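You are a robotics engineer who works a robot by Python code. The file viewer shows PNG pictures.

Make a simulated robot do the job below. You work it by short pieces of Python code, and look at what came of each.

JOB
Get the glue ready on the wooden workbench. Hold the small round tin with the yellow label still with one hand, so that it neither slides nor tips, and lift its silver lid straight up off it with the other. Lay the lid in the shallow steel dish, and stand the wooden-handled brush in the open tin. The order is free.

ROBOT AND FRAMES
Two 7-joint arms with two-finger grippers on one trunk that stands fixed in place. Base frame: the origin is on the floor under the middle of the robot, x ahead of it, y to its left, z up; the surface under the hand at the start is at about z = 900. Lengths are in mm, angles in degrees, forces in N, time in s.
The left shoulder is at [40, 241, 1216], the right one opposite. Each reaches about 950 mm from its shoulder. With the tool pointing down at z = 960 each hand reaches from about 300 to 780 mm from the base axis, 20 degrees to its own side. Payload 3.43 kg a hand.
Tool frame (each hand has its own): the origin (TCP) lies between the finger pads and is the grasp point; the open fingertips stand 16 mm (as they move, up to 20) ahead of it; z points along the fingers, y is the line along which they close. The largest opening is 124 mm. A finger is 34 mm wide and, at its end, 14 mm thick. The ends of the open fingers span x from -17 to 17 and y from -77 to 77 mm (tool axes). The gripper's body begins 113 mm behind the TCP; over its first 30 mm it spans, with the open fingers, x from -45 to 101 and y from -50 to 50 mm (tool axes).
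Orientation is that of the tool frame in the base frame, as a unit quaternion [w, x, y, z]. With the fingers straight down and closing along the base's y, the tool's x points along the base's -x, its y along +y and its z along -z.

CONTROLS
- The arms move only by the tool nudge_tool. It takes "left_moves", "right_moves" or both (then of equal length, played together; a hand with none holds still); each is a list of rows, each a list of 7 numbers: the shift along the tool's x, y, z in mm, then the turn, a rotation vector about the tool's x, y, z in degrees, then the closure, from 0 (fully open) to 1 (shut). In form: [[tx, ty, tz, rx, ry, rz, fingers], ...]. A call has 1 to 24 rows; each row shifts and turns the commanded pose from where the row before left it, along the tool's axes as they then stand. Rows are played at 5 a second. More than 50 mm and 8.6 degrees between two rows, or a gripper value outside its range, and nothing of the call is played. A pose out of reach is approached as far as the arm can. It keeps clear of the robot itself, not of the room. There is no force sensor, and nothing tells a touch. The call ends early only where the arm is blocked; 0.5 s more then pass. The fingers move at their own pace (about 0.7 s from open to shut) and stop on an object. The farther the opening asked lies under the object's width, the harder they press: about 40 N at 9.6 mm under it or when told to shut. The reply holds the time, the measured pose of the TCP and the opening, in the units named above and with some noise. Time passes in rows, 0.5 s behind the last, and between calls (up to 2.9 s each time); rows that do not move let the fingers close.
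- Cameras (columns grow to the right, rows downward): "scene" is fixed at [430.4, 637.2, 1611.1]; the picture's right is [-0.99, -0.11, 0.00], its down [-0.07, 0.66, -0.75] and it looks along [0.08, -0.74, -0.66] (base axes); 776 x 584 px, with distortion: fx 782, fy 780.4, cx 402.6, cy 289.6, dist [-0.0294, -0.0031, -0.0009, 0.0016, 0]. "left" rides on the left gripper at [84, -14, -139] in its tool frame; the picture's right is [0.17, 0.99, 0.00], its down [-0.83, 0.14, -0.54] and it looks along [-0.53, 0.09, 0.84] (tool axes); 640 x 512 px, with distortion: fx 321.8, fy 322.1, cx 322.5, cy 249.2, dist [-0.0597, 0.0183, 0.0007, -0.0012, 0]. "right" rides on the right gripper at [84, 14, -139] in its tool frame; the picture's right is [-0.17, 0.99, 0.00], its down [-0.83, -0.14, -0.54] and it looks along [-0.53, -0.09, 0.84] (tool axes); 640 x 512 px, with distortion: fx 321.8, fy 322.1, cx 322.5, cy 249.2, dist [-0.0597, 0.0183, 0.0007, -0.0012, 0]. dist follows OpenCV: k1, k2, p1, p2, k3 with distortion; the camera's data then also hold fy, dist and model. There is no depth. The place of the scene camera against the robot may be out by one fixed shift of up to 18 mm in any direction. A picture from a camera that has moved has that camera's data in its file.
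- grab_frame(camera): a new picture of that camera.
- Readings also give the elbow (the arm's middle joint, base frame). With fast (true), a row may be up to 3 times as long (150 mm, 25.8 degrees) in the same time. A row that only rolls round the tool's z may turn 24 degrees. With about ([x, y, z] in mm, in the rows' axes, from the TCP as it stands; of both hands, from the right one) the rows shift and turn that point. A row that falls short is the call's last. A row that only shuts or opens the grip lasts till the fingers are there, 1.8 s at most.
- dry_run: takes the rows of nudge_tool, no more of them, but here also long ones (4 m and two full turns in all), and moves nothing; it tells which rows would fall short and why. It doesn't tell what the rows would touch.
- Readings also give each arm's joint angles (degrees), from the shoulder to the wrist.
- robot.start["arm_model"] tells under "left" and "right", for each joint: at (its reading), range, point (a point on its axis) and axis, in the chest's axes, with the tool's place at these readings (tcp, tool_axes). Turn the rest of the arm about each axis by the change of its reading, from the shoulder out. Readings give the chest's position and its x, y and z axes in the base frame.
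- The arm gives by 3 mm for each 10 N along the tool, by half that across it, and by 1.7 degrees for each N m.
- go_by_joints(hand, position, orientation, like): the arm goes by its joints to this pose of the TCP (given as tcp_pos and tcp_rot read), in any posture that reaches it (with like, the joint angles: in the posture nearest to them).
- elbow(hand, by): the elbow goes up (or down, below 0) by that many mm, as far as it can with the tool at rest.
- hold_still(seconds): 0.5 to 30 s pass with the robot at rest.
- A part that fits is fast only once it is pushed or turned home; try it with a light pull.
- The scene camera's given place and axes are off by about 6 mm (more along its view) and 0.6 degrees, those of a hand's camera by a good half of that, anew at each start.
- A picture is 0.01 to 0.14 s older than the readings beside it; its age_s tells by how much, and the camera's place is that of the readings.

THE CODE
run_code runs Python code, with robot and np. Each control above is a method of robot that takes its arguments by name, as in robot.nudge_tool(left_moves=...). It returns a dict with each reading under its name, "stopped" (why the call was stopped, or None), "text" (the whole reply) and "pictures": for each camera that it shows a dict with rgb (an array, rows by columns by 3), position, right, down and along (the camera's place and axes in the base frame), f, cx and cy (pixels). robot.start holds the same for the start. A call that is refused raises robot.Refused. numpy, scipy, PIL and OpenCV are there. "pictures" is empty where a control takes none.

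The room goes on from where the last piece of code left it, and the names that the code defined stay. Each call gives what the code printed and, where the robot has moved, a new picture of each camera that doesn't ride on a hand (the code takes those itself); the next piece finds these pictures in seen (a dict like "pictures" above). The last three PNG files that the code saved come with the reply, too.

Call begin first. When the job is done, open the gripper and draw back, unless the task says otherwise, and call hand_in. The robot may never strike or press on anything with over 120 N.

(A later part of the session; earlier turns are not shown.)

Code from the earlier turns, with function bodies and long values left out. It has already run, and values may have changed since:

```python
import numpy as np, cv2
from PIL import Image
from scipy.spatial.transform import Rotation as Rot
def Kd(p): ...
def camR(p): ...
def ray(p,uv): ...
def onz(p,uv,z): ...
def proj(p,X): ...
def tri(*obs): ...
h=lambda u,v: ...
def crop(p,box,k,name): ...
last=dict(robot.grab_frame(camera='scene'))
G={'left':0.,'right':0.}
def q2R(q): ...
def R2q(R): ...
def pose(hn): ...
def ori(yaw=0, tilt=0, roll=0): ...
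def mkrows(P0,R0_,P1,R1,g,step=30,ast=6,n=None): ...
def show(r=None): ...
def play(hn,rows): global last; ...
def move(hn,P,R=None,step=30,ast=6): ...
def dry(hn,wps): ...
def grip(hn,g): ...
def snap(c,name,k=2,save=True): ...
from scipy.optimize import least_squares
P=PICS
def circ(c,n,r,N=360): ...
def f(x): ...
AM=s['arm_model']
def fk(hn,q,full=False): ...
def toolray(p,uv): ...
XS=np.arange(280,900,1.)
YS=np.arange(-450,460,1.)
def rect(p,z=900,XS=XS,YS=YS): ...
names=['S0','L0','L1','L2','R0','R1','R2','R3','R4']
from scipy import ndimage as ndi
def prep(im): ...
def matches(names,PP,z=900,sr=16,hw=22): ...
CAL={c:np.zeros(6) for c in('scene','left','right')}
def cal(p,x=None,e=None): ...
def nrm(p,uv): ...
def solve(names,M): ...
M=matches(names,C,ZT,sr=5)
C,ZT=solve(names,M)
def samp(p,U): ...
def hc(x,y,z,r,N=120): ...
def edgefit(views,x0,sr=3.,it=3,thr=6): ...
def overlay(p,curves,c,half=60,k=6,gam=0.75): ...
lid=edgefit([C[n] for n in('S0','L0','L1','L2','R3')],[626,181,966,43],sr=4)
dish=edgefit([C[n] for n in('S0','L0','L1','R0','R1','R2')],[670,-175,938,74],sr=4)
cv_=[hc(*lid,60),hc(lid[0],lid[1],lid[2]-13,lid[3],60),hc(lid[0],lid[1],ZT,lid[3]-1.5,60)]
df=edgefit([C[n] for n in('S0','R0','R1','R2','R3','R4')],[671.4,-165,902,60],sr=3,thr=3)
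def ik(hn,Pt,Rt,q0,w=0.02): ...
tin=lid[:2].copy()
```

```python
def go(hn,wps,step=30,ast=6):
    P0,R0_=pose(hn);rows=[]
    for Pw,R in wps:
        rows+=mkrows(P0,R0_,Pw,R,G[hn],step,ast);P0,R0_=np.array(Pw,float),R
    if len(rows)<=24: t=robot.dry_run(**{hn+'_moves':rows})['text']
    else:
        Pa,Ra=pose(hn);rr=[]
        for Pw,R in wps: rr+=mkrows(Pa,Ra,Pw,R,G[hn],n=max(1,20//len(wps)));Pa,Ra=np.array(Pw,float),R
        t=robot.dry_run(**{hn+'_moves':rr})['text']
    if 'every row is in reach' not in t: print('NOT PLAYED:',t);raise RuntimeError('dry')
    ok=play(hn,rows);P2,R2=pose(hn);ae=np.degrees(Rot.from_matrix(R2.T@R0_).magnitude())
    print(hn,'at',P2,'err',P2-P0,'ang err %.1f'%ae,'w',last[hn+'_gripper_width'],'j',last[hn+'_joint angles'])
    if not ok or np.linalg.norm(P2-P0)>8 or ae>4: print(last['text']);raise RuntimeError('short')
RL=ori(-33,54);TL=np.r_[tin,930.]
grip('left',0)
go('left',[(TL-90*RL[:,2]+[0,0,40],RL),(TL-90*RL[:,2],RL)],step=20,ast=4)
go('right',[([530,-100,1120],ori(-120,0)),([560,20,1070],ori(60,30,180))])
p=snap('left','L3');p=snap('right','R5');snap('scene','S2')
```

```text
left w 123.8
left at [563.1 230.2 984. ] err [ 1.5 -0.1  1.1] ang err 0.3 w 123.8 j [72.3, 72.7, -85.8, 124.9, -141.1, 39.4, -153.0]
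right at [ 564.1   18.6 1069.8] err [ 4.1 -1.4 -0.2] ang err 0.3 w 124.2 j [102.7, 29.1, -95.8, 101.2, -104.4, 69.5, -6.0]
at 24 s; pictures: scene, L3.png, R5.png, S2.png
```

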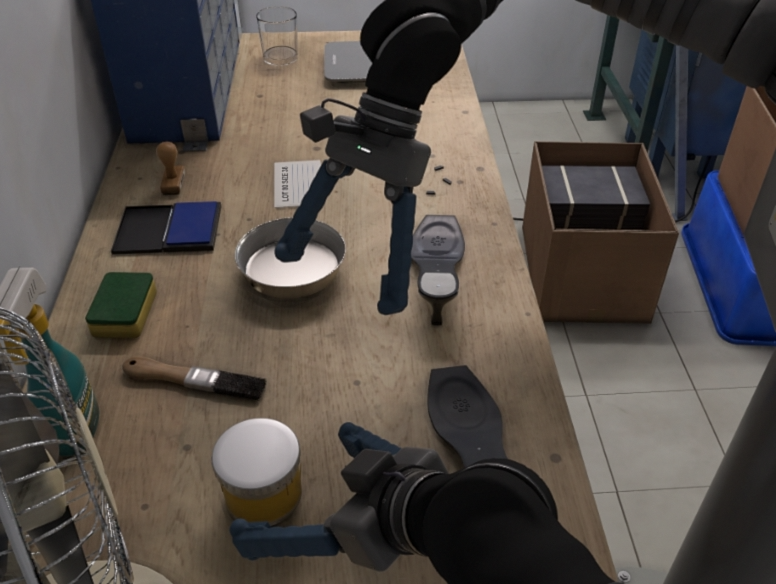

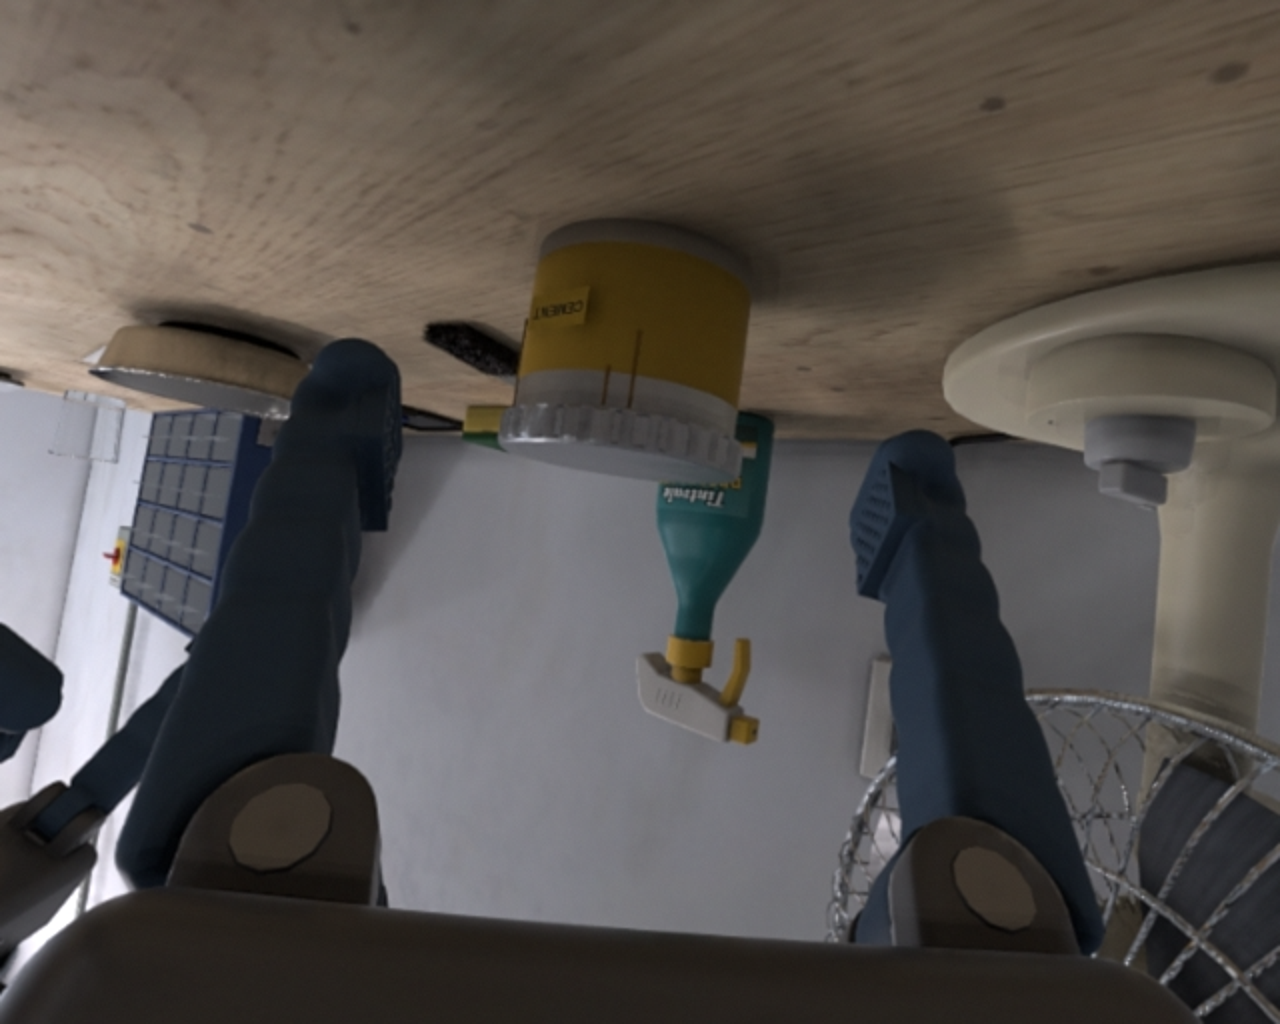

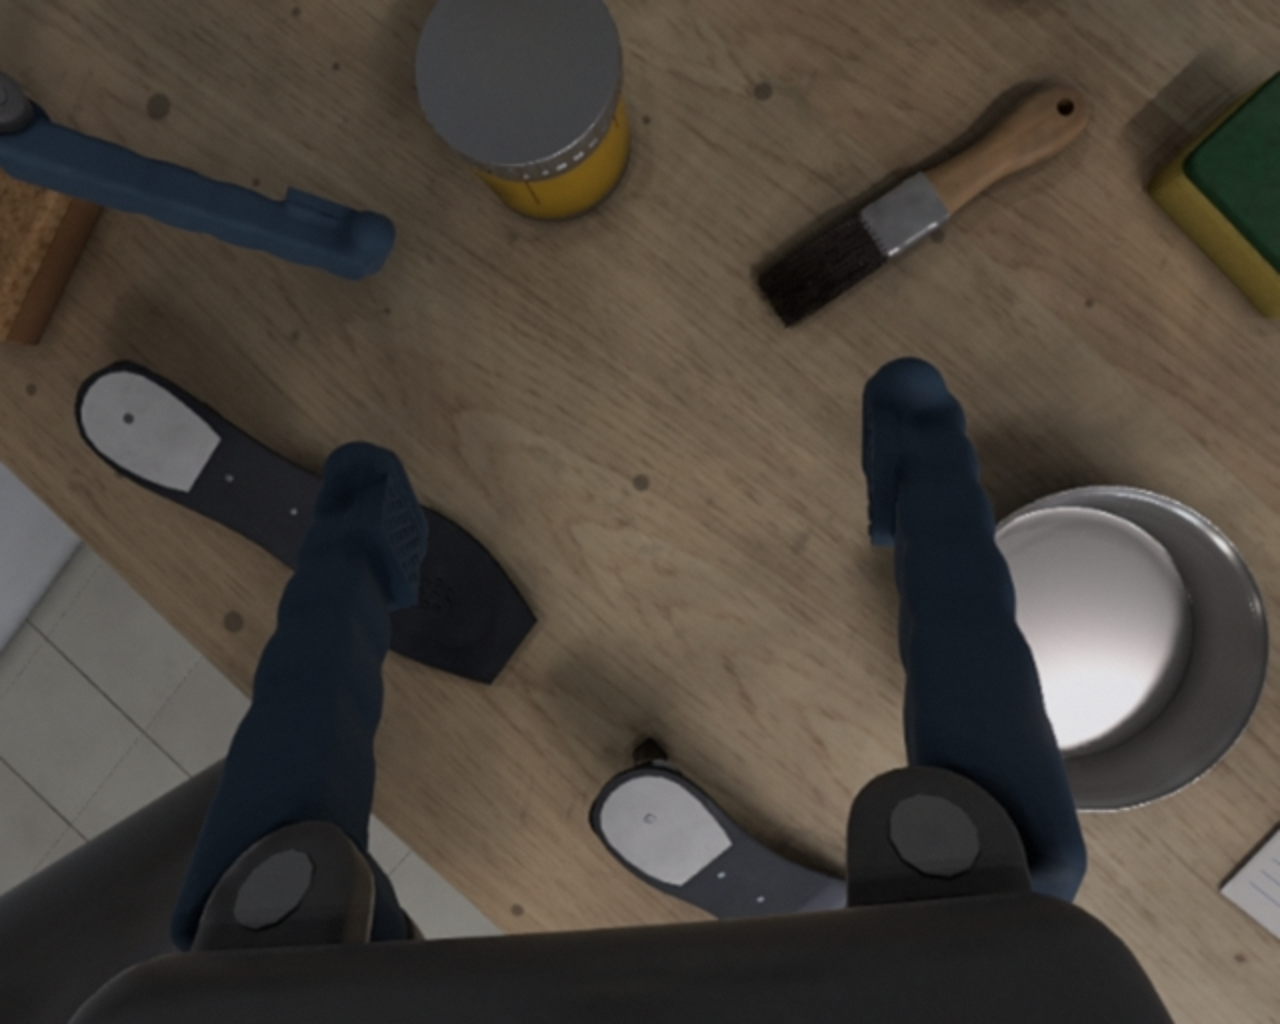

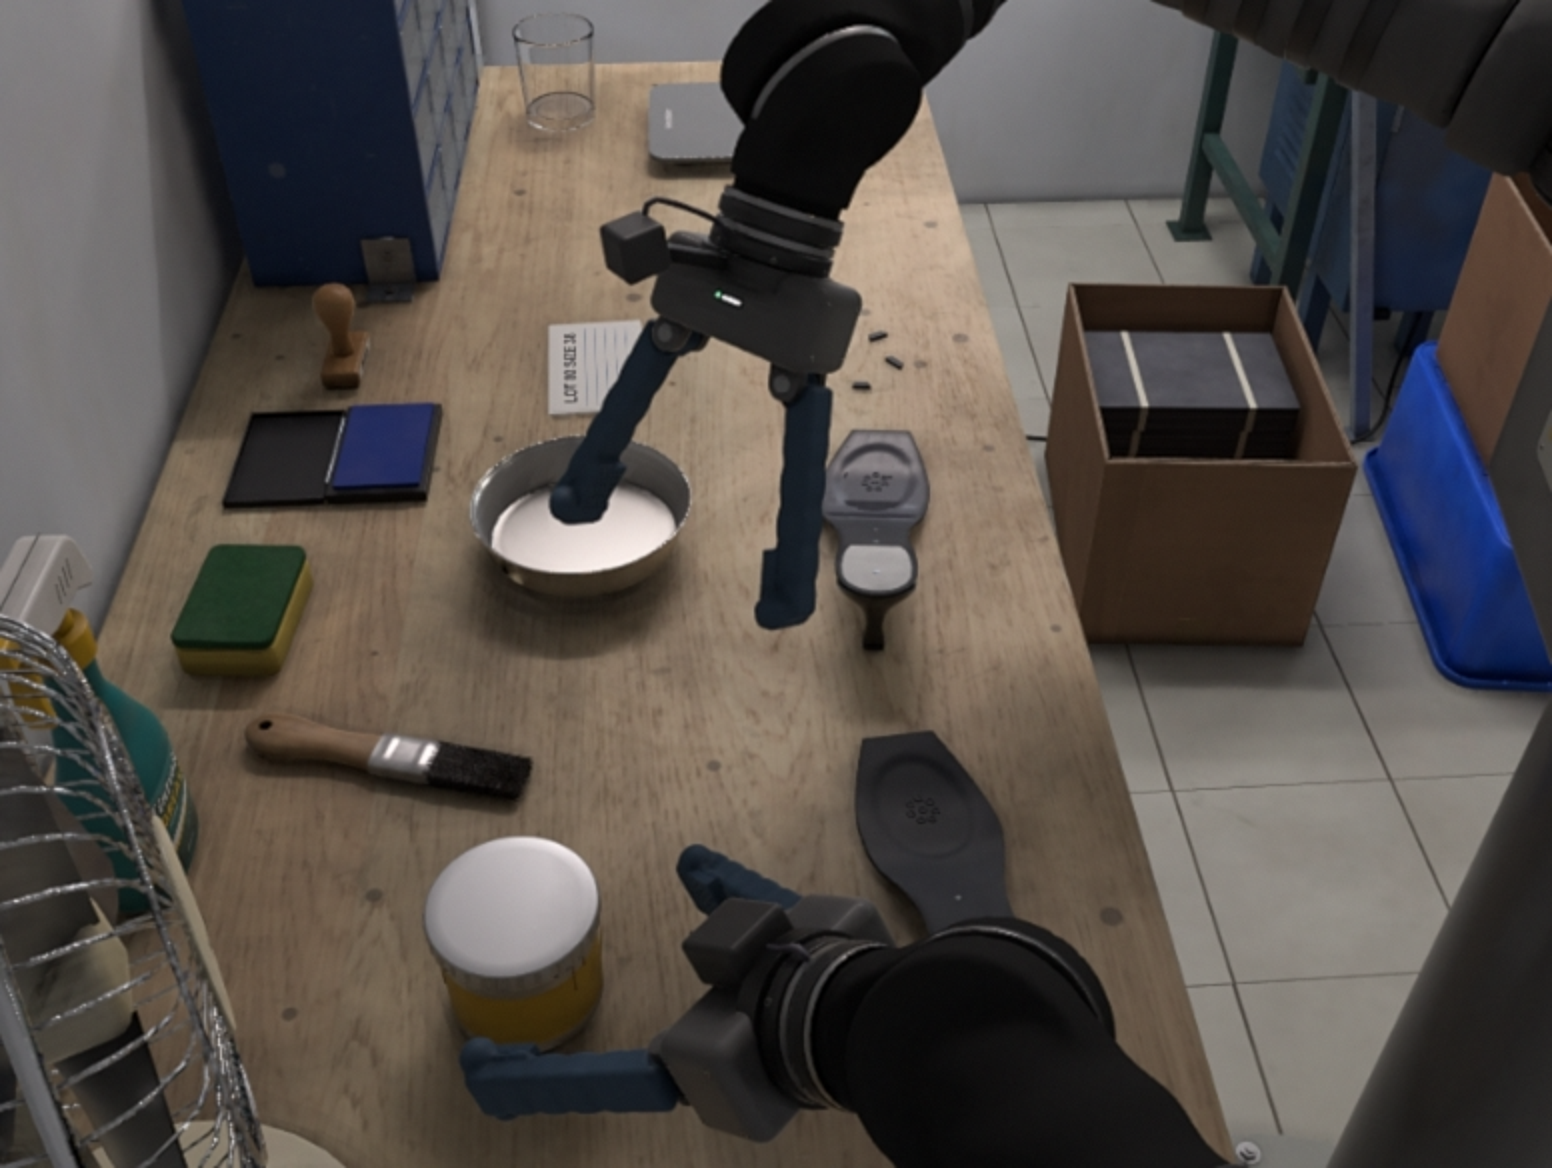

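```python
names+=['L3','R5']
C.update({n:cal(P[n]) for n in('L3','R5')})
M=matches(names,C,ZT,sr=6);C,ZT=solve(names,M)
lid=edgefit([C[n] for n in('S0','L0','L1','L2','R3','R5','L3')],lid,sr=3)
for n in('S0','L2','R5','R3'):
    x=lid.copy();edgefit([C[n]],x,sr=2)
cv_=[hc(*lid,60),hc(lid[0],lid[1],lid[2]-12,lid[3],60),hc(lid[0],lid[1],ZT,40,60),hc(lid[0],lid[1],948,40,60)]
Image.fromarray(np.hstack([overlay(C[n],cv_,[lid[0],lid[1],940],80,6,0.6) for n in('L3','R5')])).save('a.png')
```

```text
1741 med 0.08379985491006892 z 898.7699873711026
scene [2.7, 2.19, -5.45, -0.29, 0.0, -0.67]
left [1.86, 3.61, -0.18, -0.02, 0.38, -0.13]
right [5.15, -0.03, -4.05, -0.14, -0.07, -0.22]
[[0.01, 0.01, -0.01, -0.01, 0.0, -0.03], [0.32, 0.58, -0.04, -0.12, 0.07, -0.03], [0.16, -0.29, -0.55, 0.08, -0.01, -0.04], [-0.77, -0.37, 0.09, 0.11, -0.08, 0.02], [0.4, 0.32, 0.45, 0.02, 0.07, -0.02], [-0.15, 0.01, -0.69, -0.1, 0.02, -0.0], [0.18, 0.09, -0.43, -0.03, -0.02, 0.01], [-0.33, -0.13, 0.12, 0.06, -0.04, -0.04], [0.18, -0.24, 0.1, 0.01, 0.03, 0.02], [0.37, 0.22, 0.5, -0.08, 0.06, 0.03], [-0.07, -0.05, 0.28, 0.02, -0.07, 0.0]]
[622.7 190.5 972.   43.2] n 674 med 0.28
[ 886.6 -419.7  106.5  100.3] n 120 med 0.24
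[3120.8 -604.7 -782.8  428.4] n 115 med 0.24
[  6011.4  23399.  -33324.6   5718.2] n 78 med 0.25
[815.7 651.7 519.8 118.9] n 73 med 0.24
at 24 s; pictures: a.png
```

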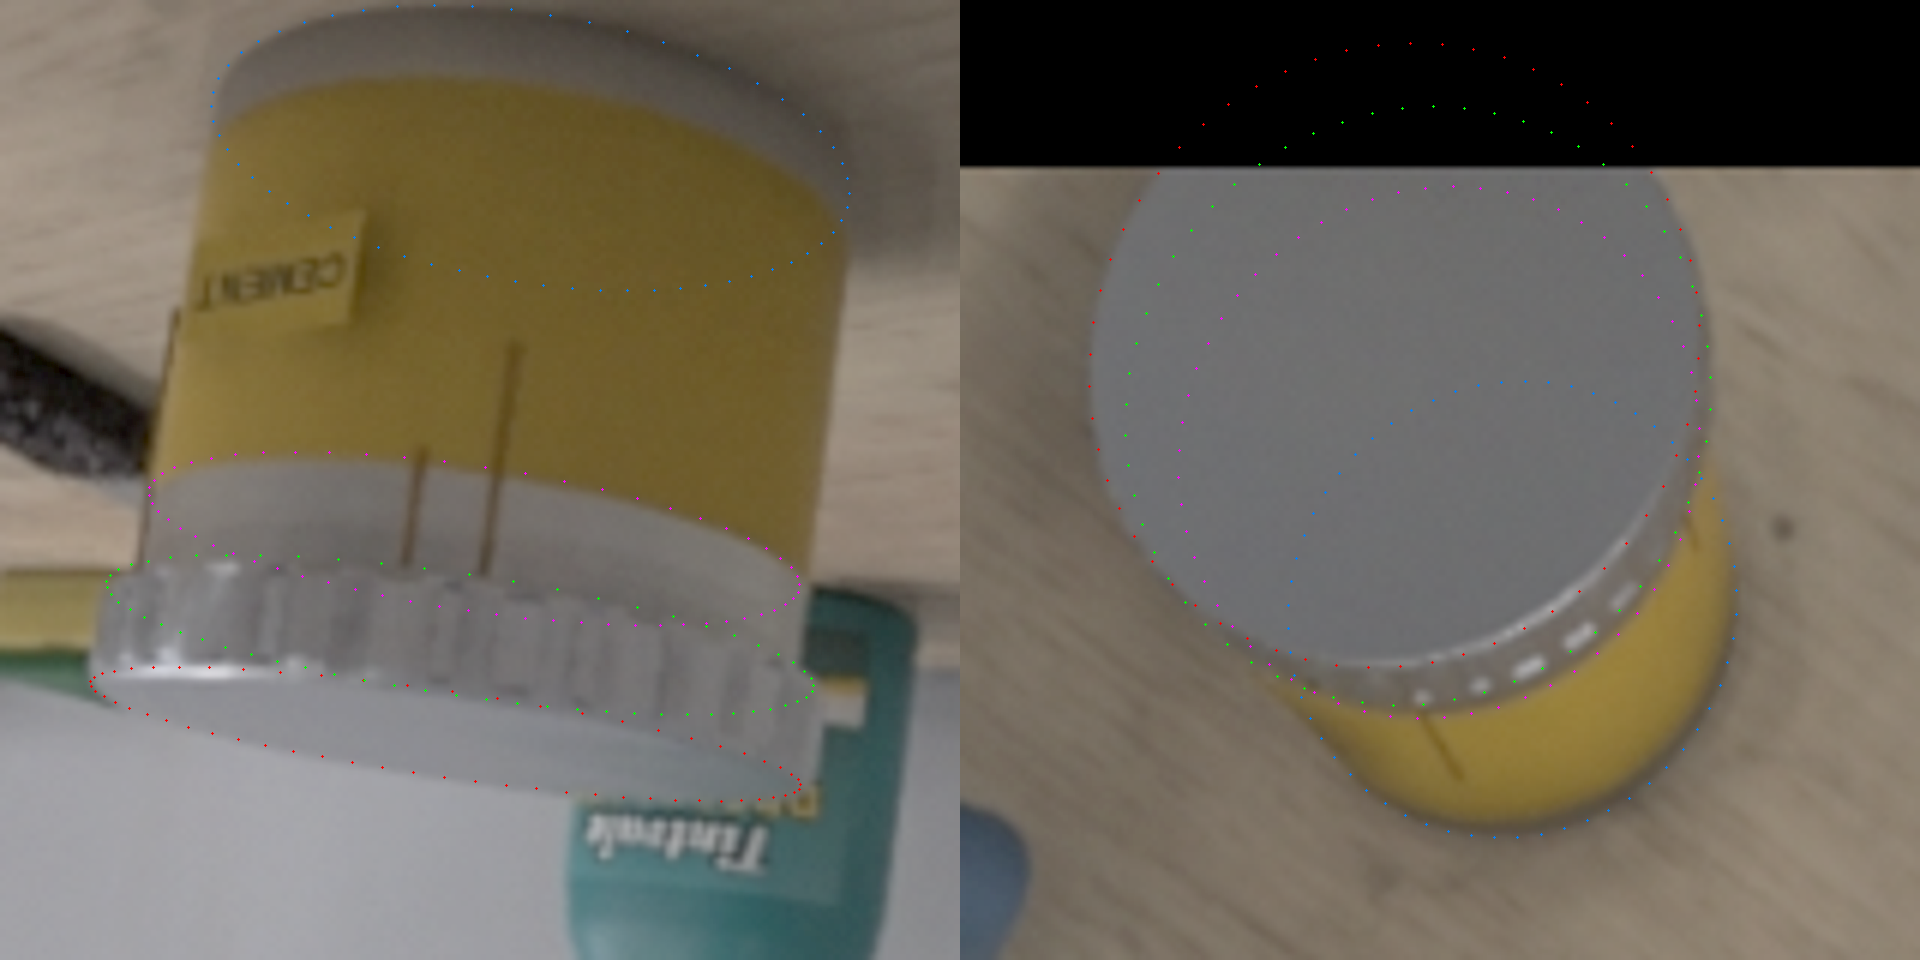

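```python
tin=lid[:2].copy()
for nm,uvs in(('L3',[(388,529),(858,595),(281,827),(994,887)]),('R5',[(417,601),(872,543),(274,888),(934,834)])):
    for pp,lab in((P[nm],'raw'),(C[nm],'cal')):
        out=[]
        for uv,x in zip(uvs,(-15,-15,15,15)):
            o,v=toolray(pp,h(*uv));out.append(o+v*(x-o[0])/v[0])
        print(nm,lab,*out,'mid y',round((out[0][1]+out[1][1])/2,1),round((out[2][1]+out[3][1])/2,1))
TL=np.r_[tin,930.]
go('left',[(TL-30*RL[:,2],RL)],step=12)
p=cal(snap('left','L4'))
cv_=[hc(*lid,60),hc(lid[0],lid[1],960.5,44,60),hc(lid[0],lid[1],ZT,40.5,60),hc(lid[0],lid[1],948.5,40.5,60)]
Image.fromarray(overlay(p,cv_,[lid[0],lid[1],940],170,4,0.6)).save('a.png')
```

```text
L3 raw [-15.  -62.6  -8.6] [-15.   59.9 -10. ] [  15.   -41.8 -101.4] [  15.    40.4 -101.1] mid y -1.4 -0.7
L3 cal [-15.  -56.9 -14.5] [-15.   62.  -15.7] [  15.   -37.3 -104.8] [  15.    41.7 -104.7] mid y 2.5 2.2
R5 raw [-15.  -63.1 -15.5] [-15.   51.1 -16. ] [  15.   -42.5 -102.4] [  15.    31.8 -102.6] mid y -6.0 -5.4
R5 cal [-15.  -58.8 -18. ] [-15.   56.5 -17.7] [  15.   -38.1 -105.3] [  15.    37.5 -105.1] mid y -1.1 -0.3
left at [603.6 205.2 947.8] err [1.3 1.5 0.2] ang err 0.3 w 123.8 j [69.0, 64.2, -85.7, 116.6, -146.1, 37.8, -150.3]
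at 26 s; pictures: scene, L4.png, a.png
```

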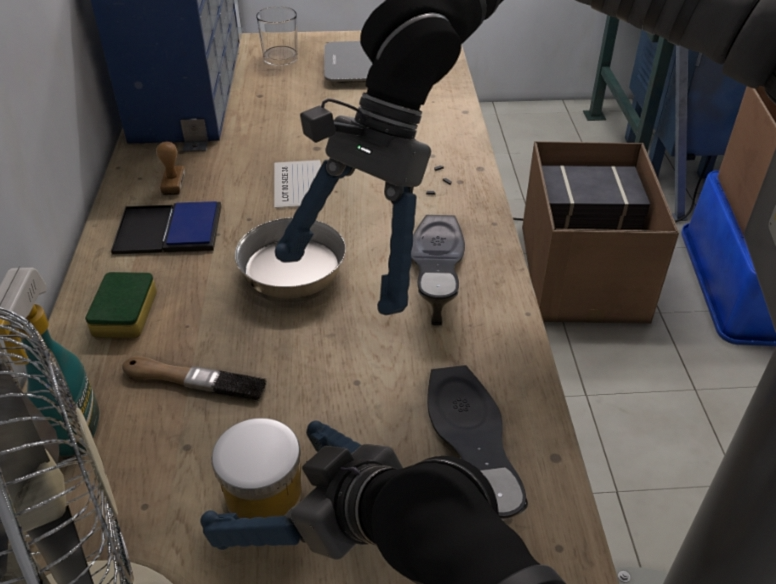

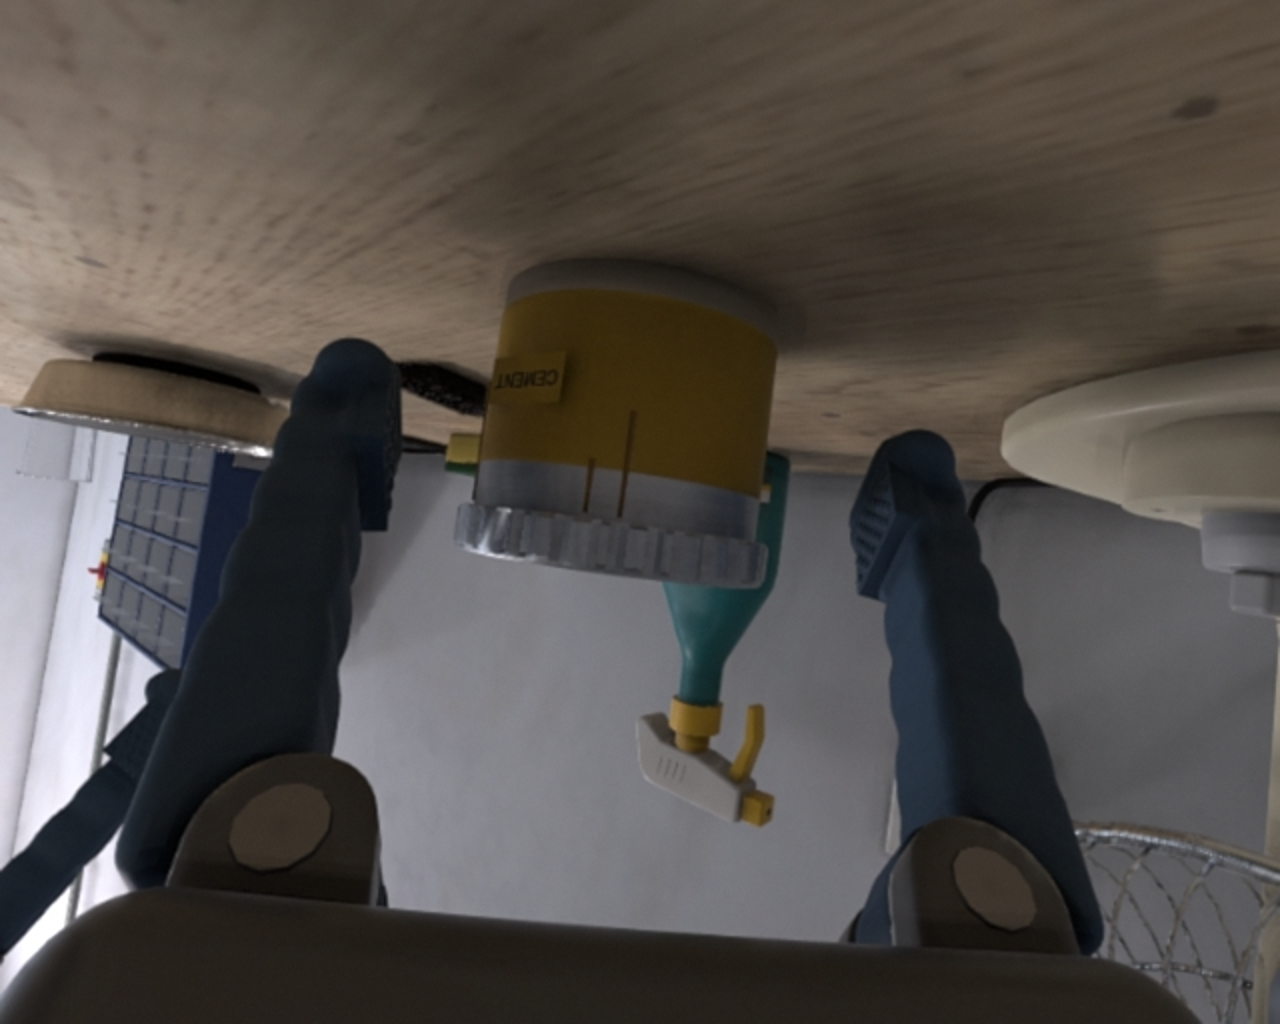

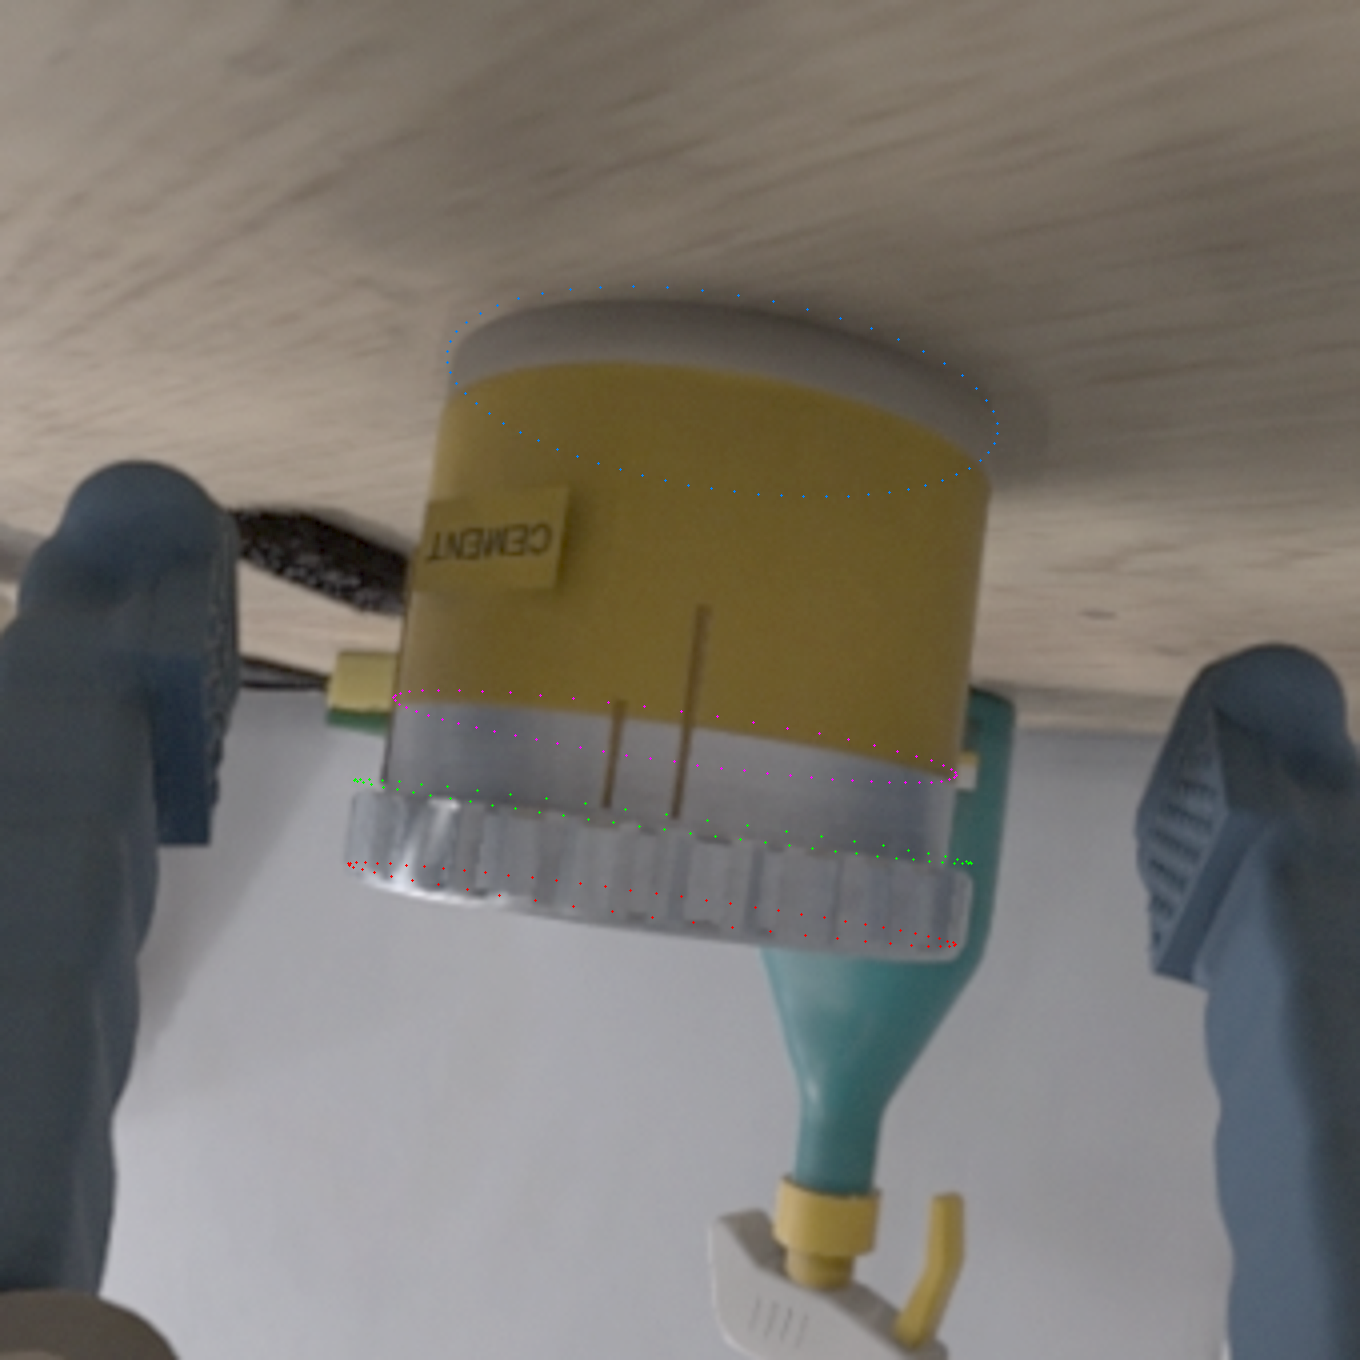

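```python
TL=np.r_[tin,930.]-2.5*RL[:,1]
go('left',[(TL,RL)],step=8)
robot.hold_still(seconds=0.5)
p=cal(snap('left','L5'))
def silh(p,z0,z1,r,c):
    # lateral place of the tin's two outline edges, in tool y
    T,R=p['tcp'];o=p['position'];d=np.r_[c-o[:2],0];D=np.linalg.norm(d);d/=D;e=np.array([-d[1],d[0],0]);out=[]
    for sg in(-1,1):
        ss=np.arange(-6,6.01,.1);acc=0
        for z in np.linspace(z0,z1,15):
            X=np.r_[c,z]+sg*(r*D/np.sqrt(D*D-r*r)+ss)[:,None]*e;V=samp(p,proj(p,X));acc=acc+V
        g=np.linalg.norm(acc[6:]-acc[:-6],axis=1);out.append(sg*(r+ss[3+g.argmax()]))
    cc=c+e[:2]*np.mean(out);print('edges',np.round(out,1),'centre in tool',R.T@(np.r_[cc,T[2]]-T));return cc
silh(p,912,925,40.5,tin);silh(p,950,958,40.5,tin);silh(p,964,970,44,tin)
```

```text
left at [619.9 189.2 931.8] err [-1.4  0.8  1.8] ang err 0.6 w 123.8 j [67.7, 59.9, -85.7, 112.4, -147.6, 37.2, -149.8]
edges [-39.3  41.1] centre in tool [-0.9  3.5  1.2]
edges [-40.2  41.8] centre in tool [-0.9  3.4  1.2]
edges [-39.7  44.9] centre in tool [-0.8  5.2  1.1]
at 27 s; pictures: scene, L5.png
```

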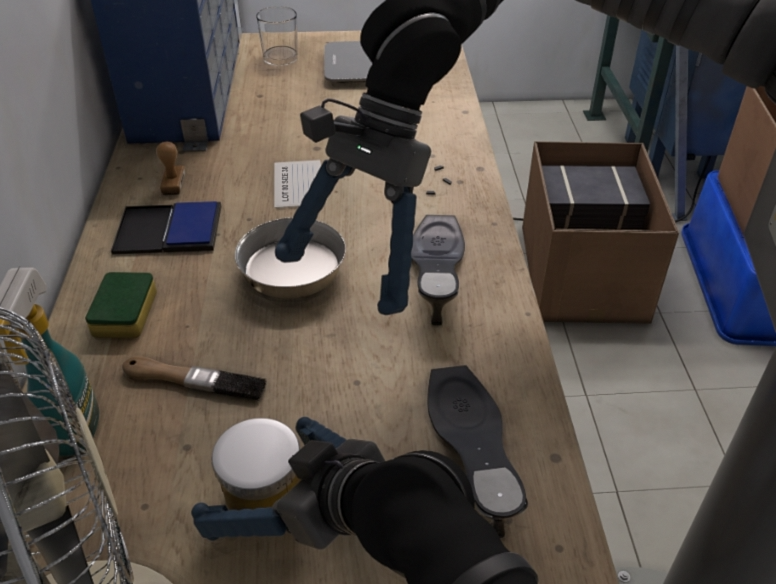

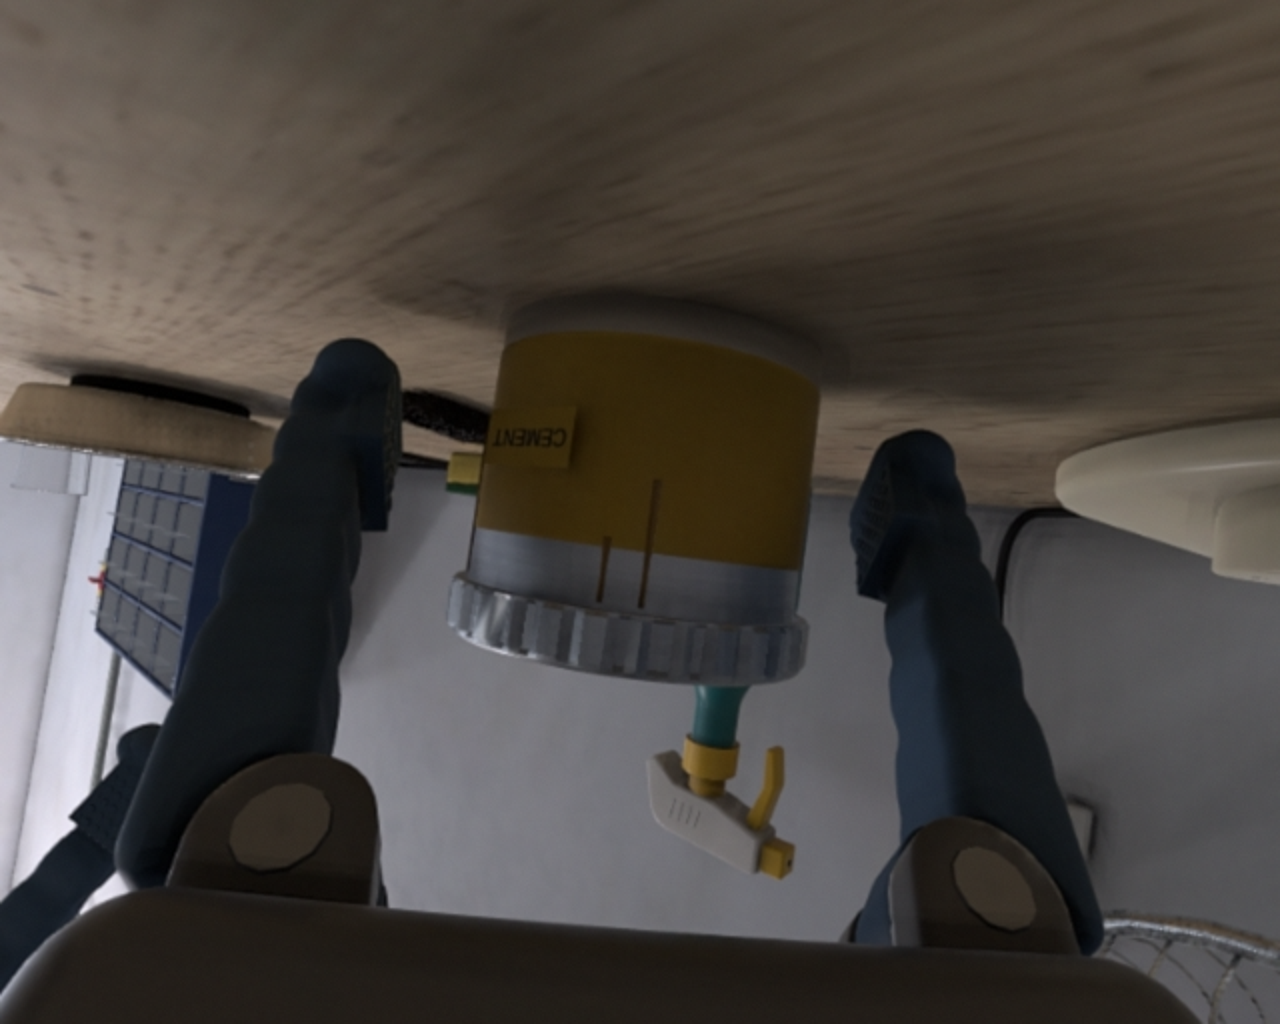

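```python
def shift(hn,d,n=1,g=None):
    T,R=pose(hn);v=R.T@np.array(d,float)/n
    play(hn,[[float(v[0]),float(v[1]),float(v[2]),0,0,0,G[hn]]]*n);print(hn,pose(hn)[0],last[hn+'_gripper_width'])
shift('left',RL[:,1]*1.0+[0,0,-2])
grip('left',1-92/124)
p=cal(snap('left','L6'));silh(p,950,958,40.5,tin);print(pose('left')[0])
crop(p,(200,140,460,360),5,'a.png')
```

```text
left [620.1 188.3 928.7] 123.8
left w 92.0
edges [-40.8  41.8] centre in tool [-0.5  3.6  0.7]
[620.2 188.4 928.6]
at 29 s; pictures: scene, L6.png, a.png
```

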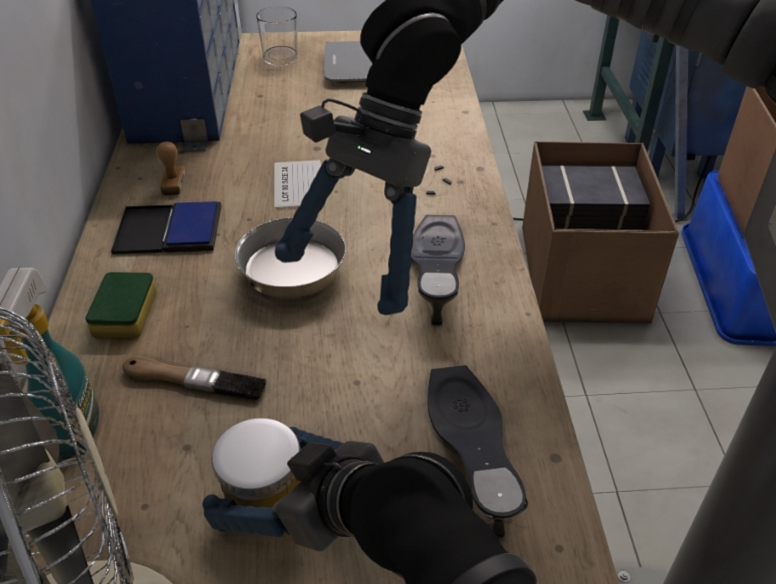

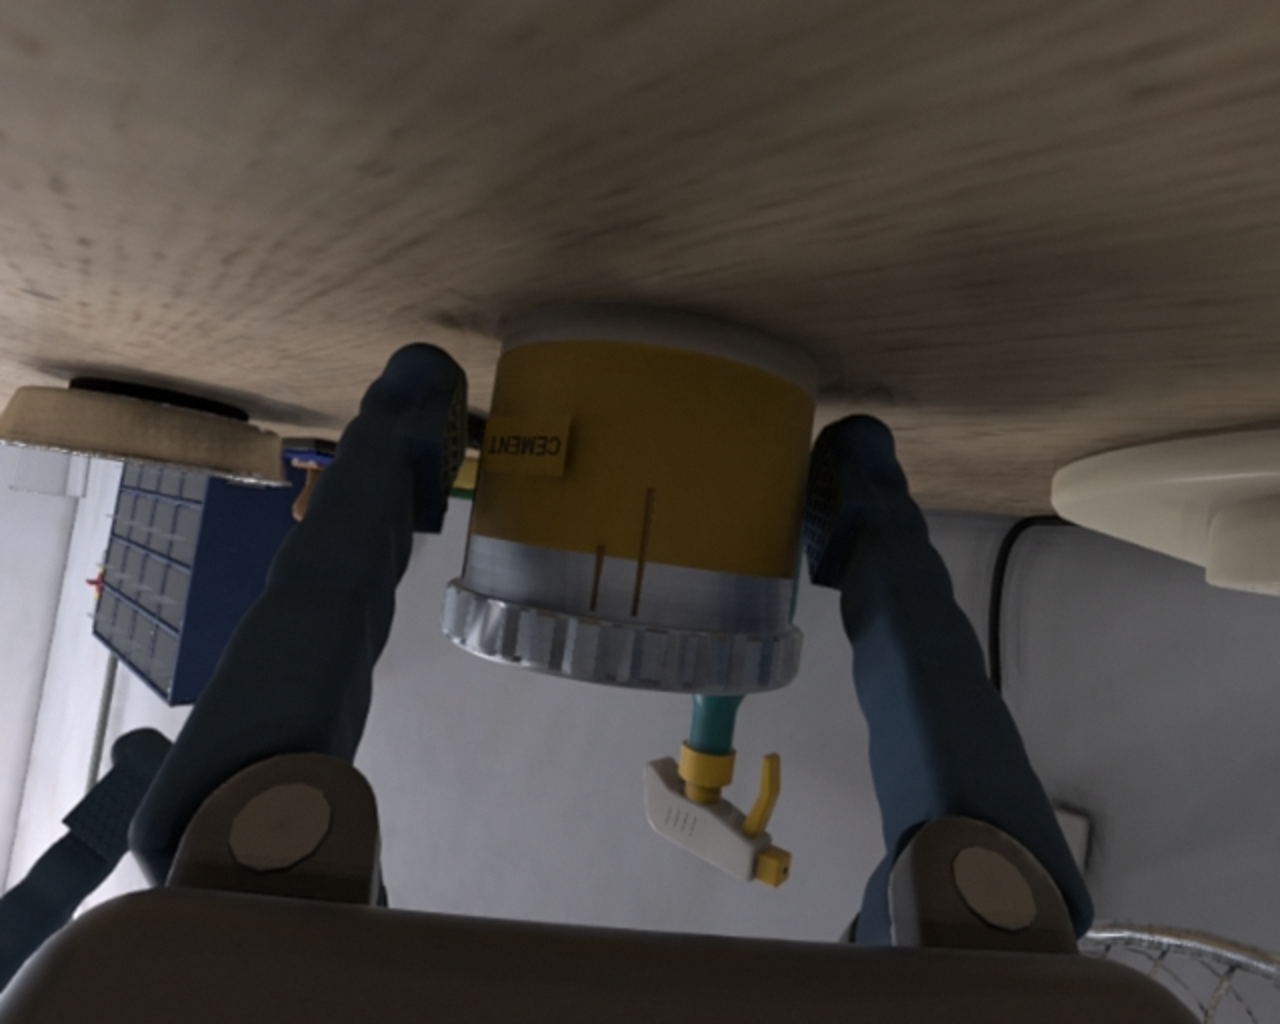

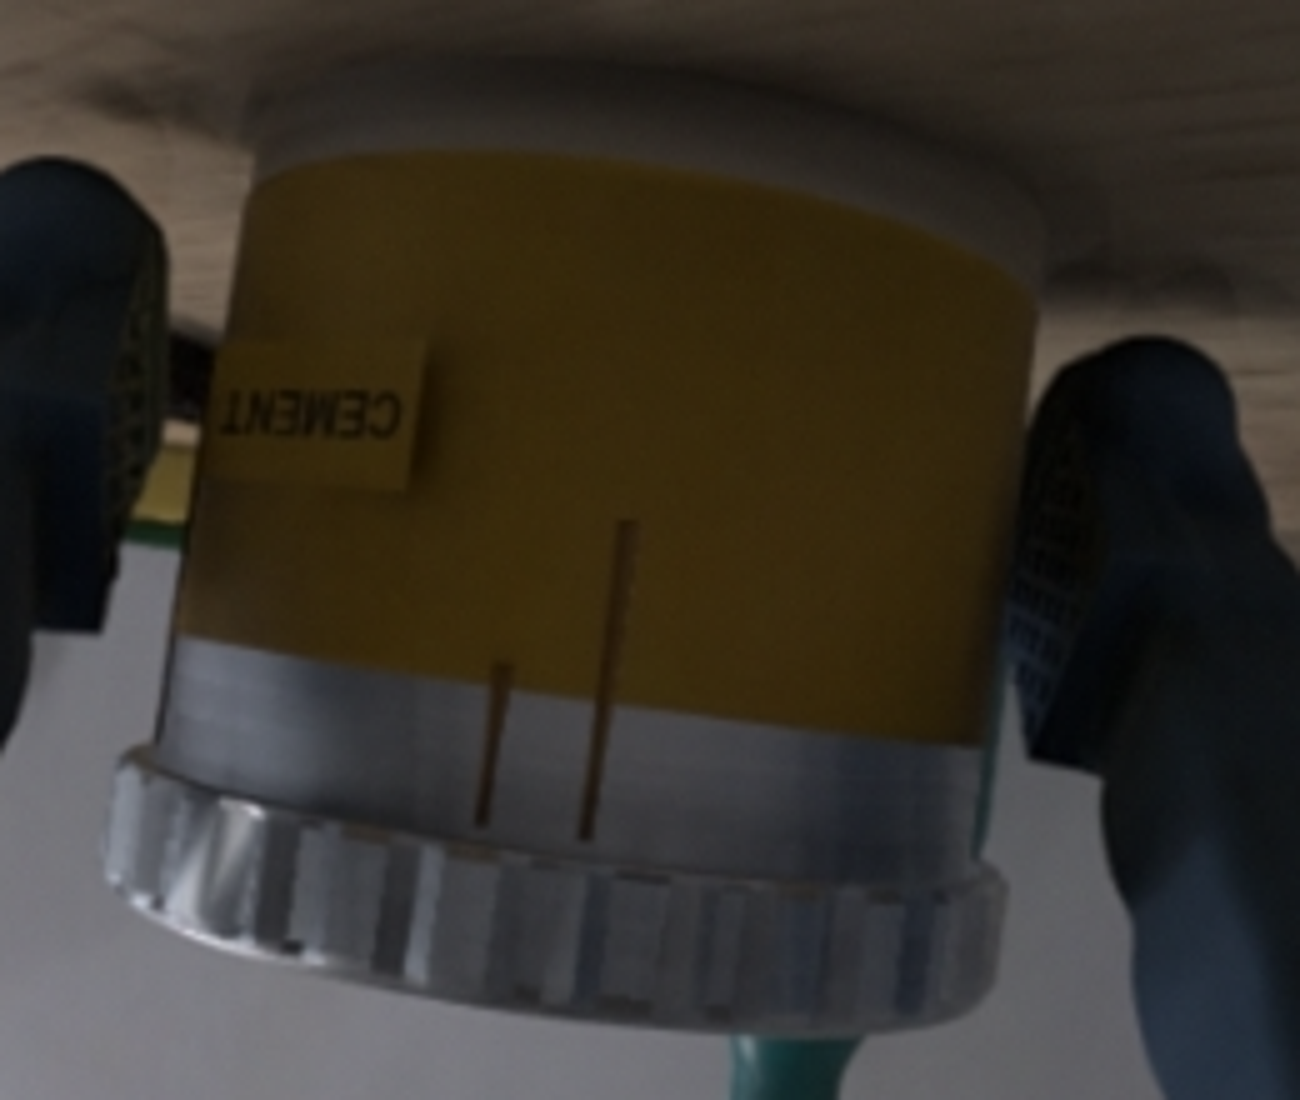

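```python
shift('left',RL[:,1]*1.4)
W=lambda w:1-w/124
for w in(86,82,78): grip('left',W(w))
grip('left',W(68))
p=cal(snap('left','L7'));silh(p,950,958,40.5,tin);print(pose('left')[0])
crop(p,(200,140,460,360),5,'a.png')
```

```text
left [621.7 190.8 929. ] 92.0
left w 85.9
left w 82.1
left w 79.6
left w 79.2
edges [-44.8  44.3] centre in tool [ 0.2 -1.8 -0.2]
[623.8 191.6 927.7]
at 31 s; pictures: scene, L7.png, a.png
```

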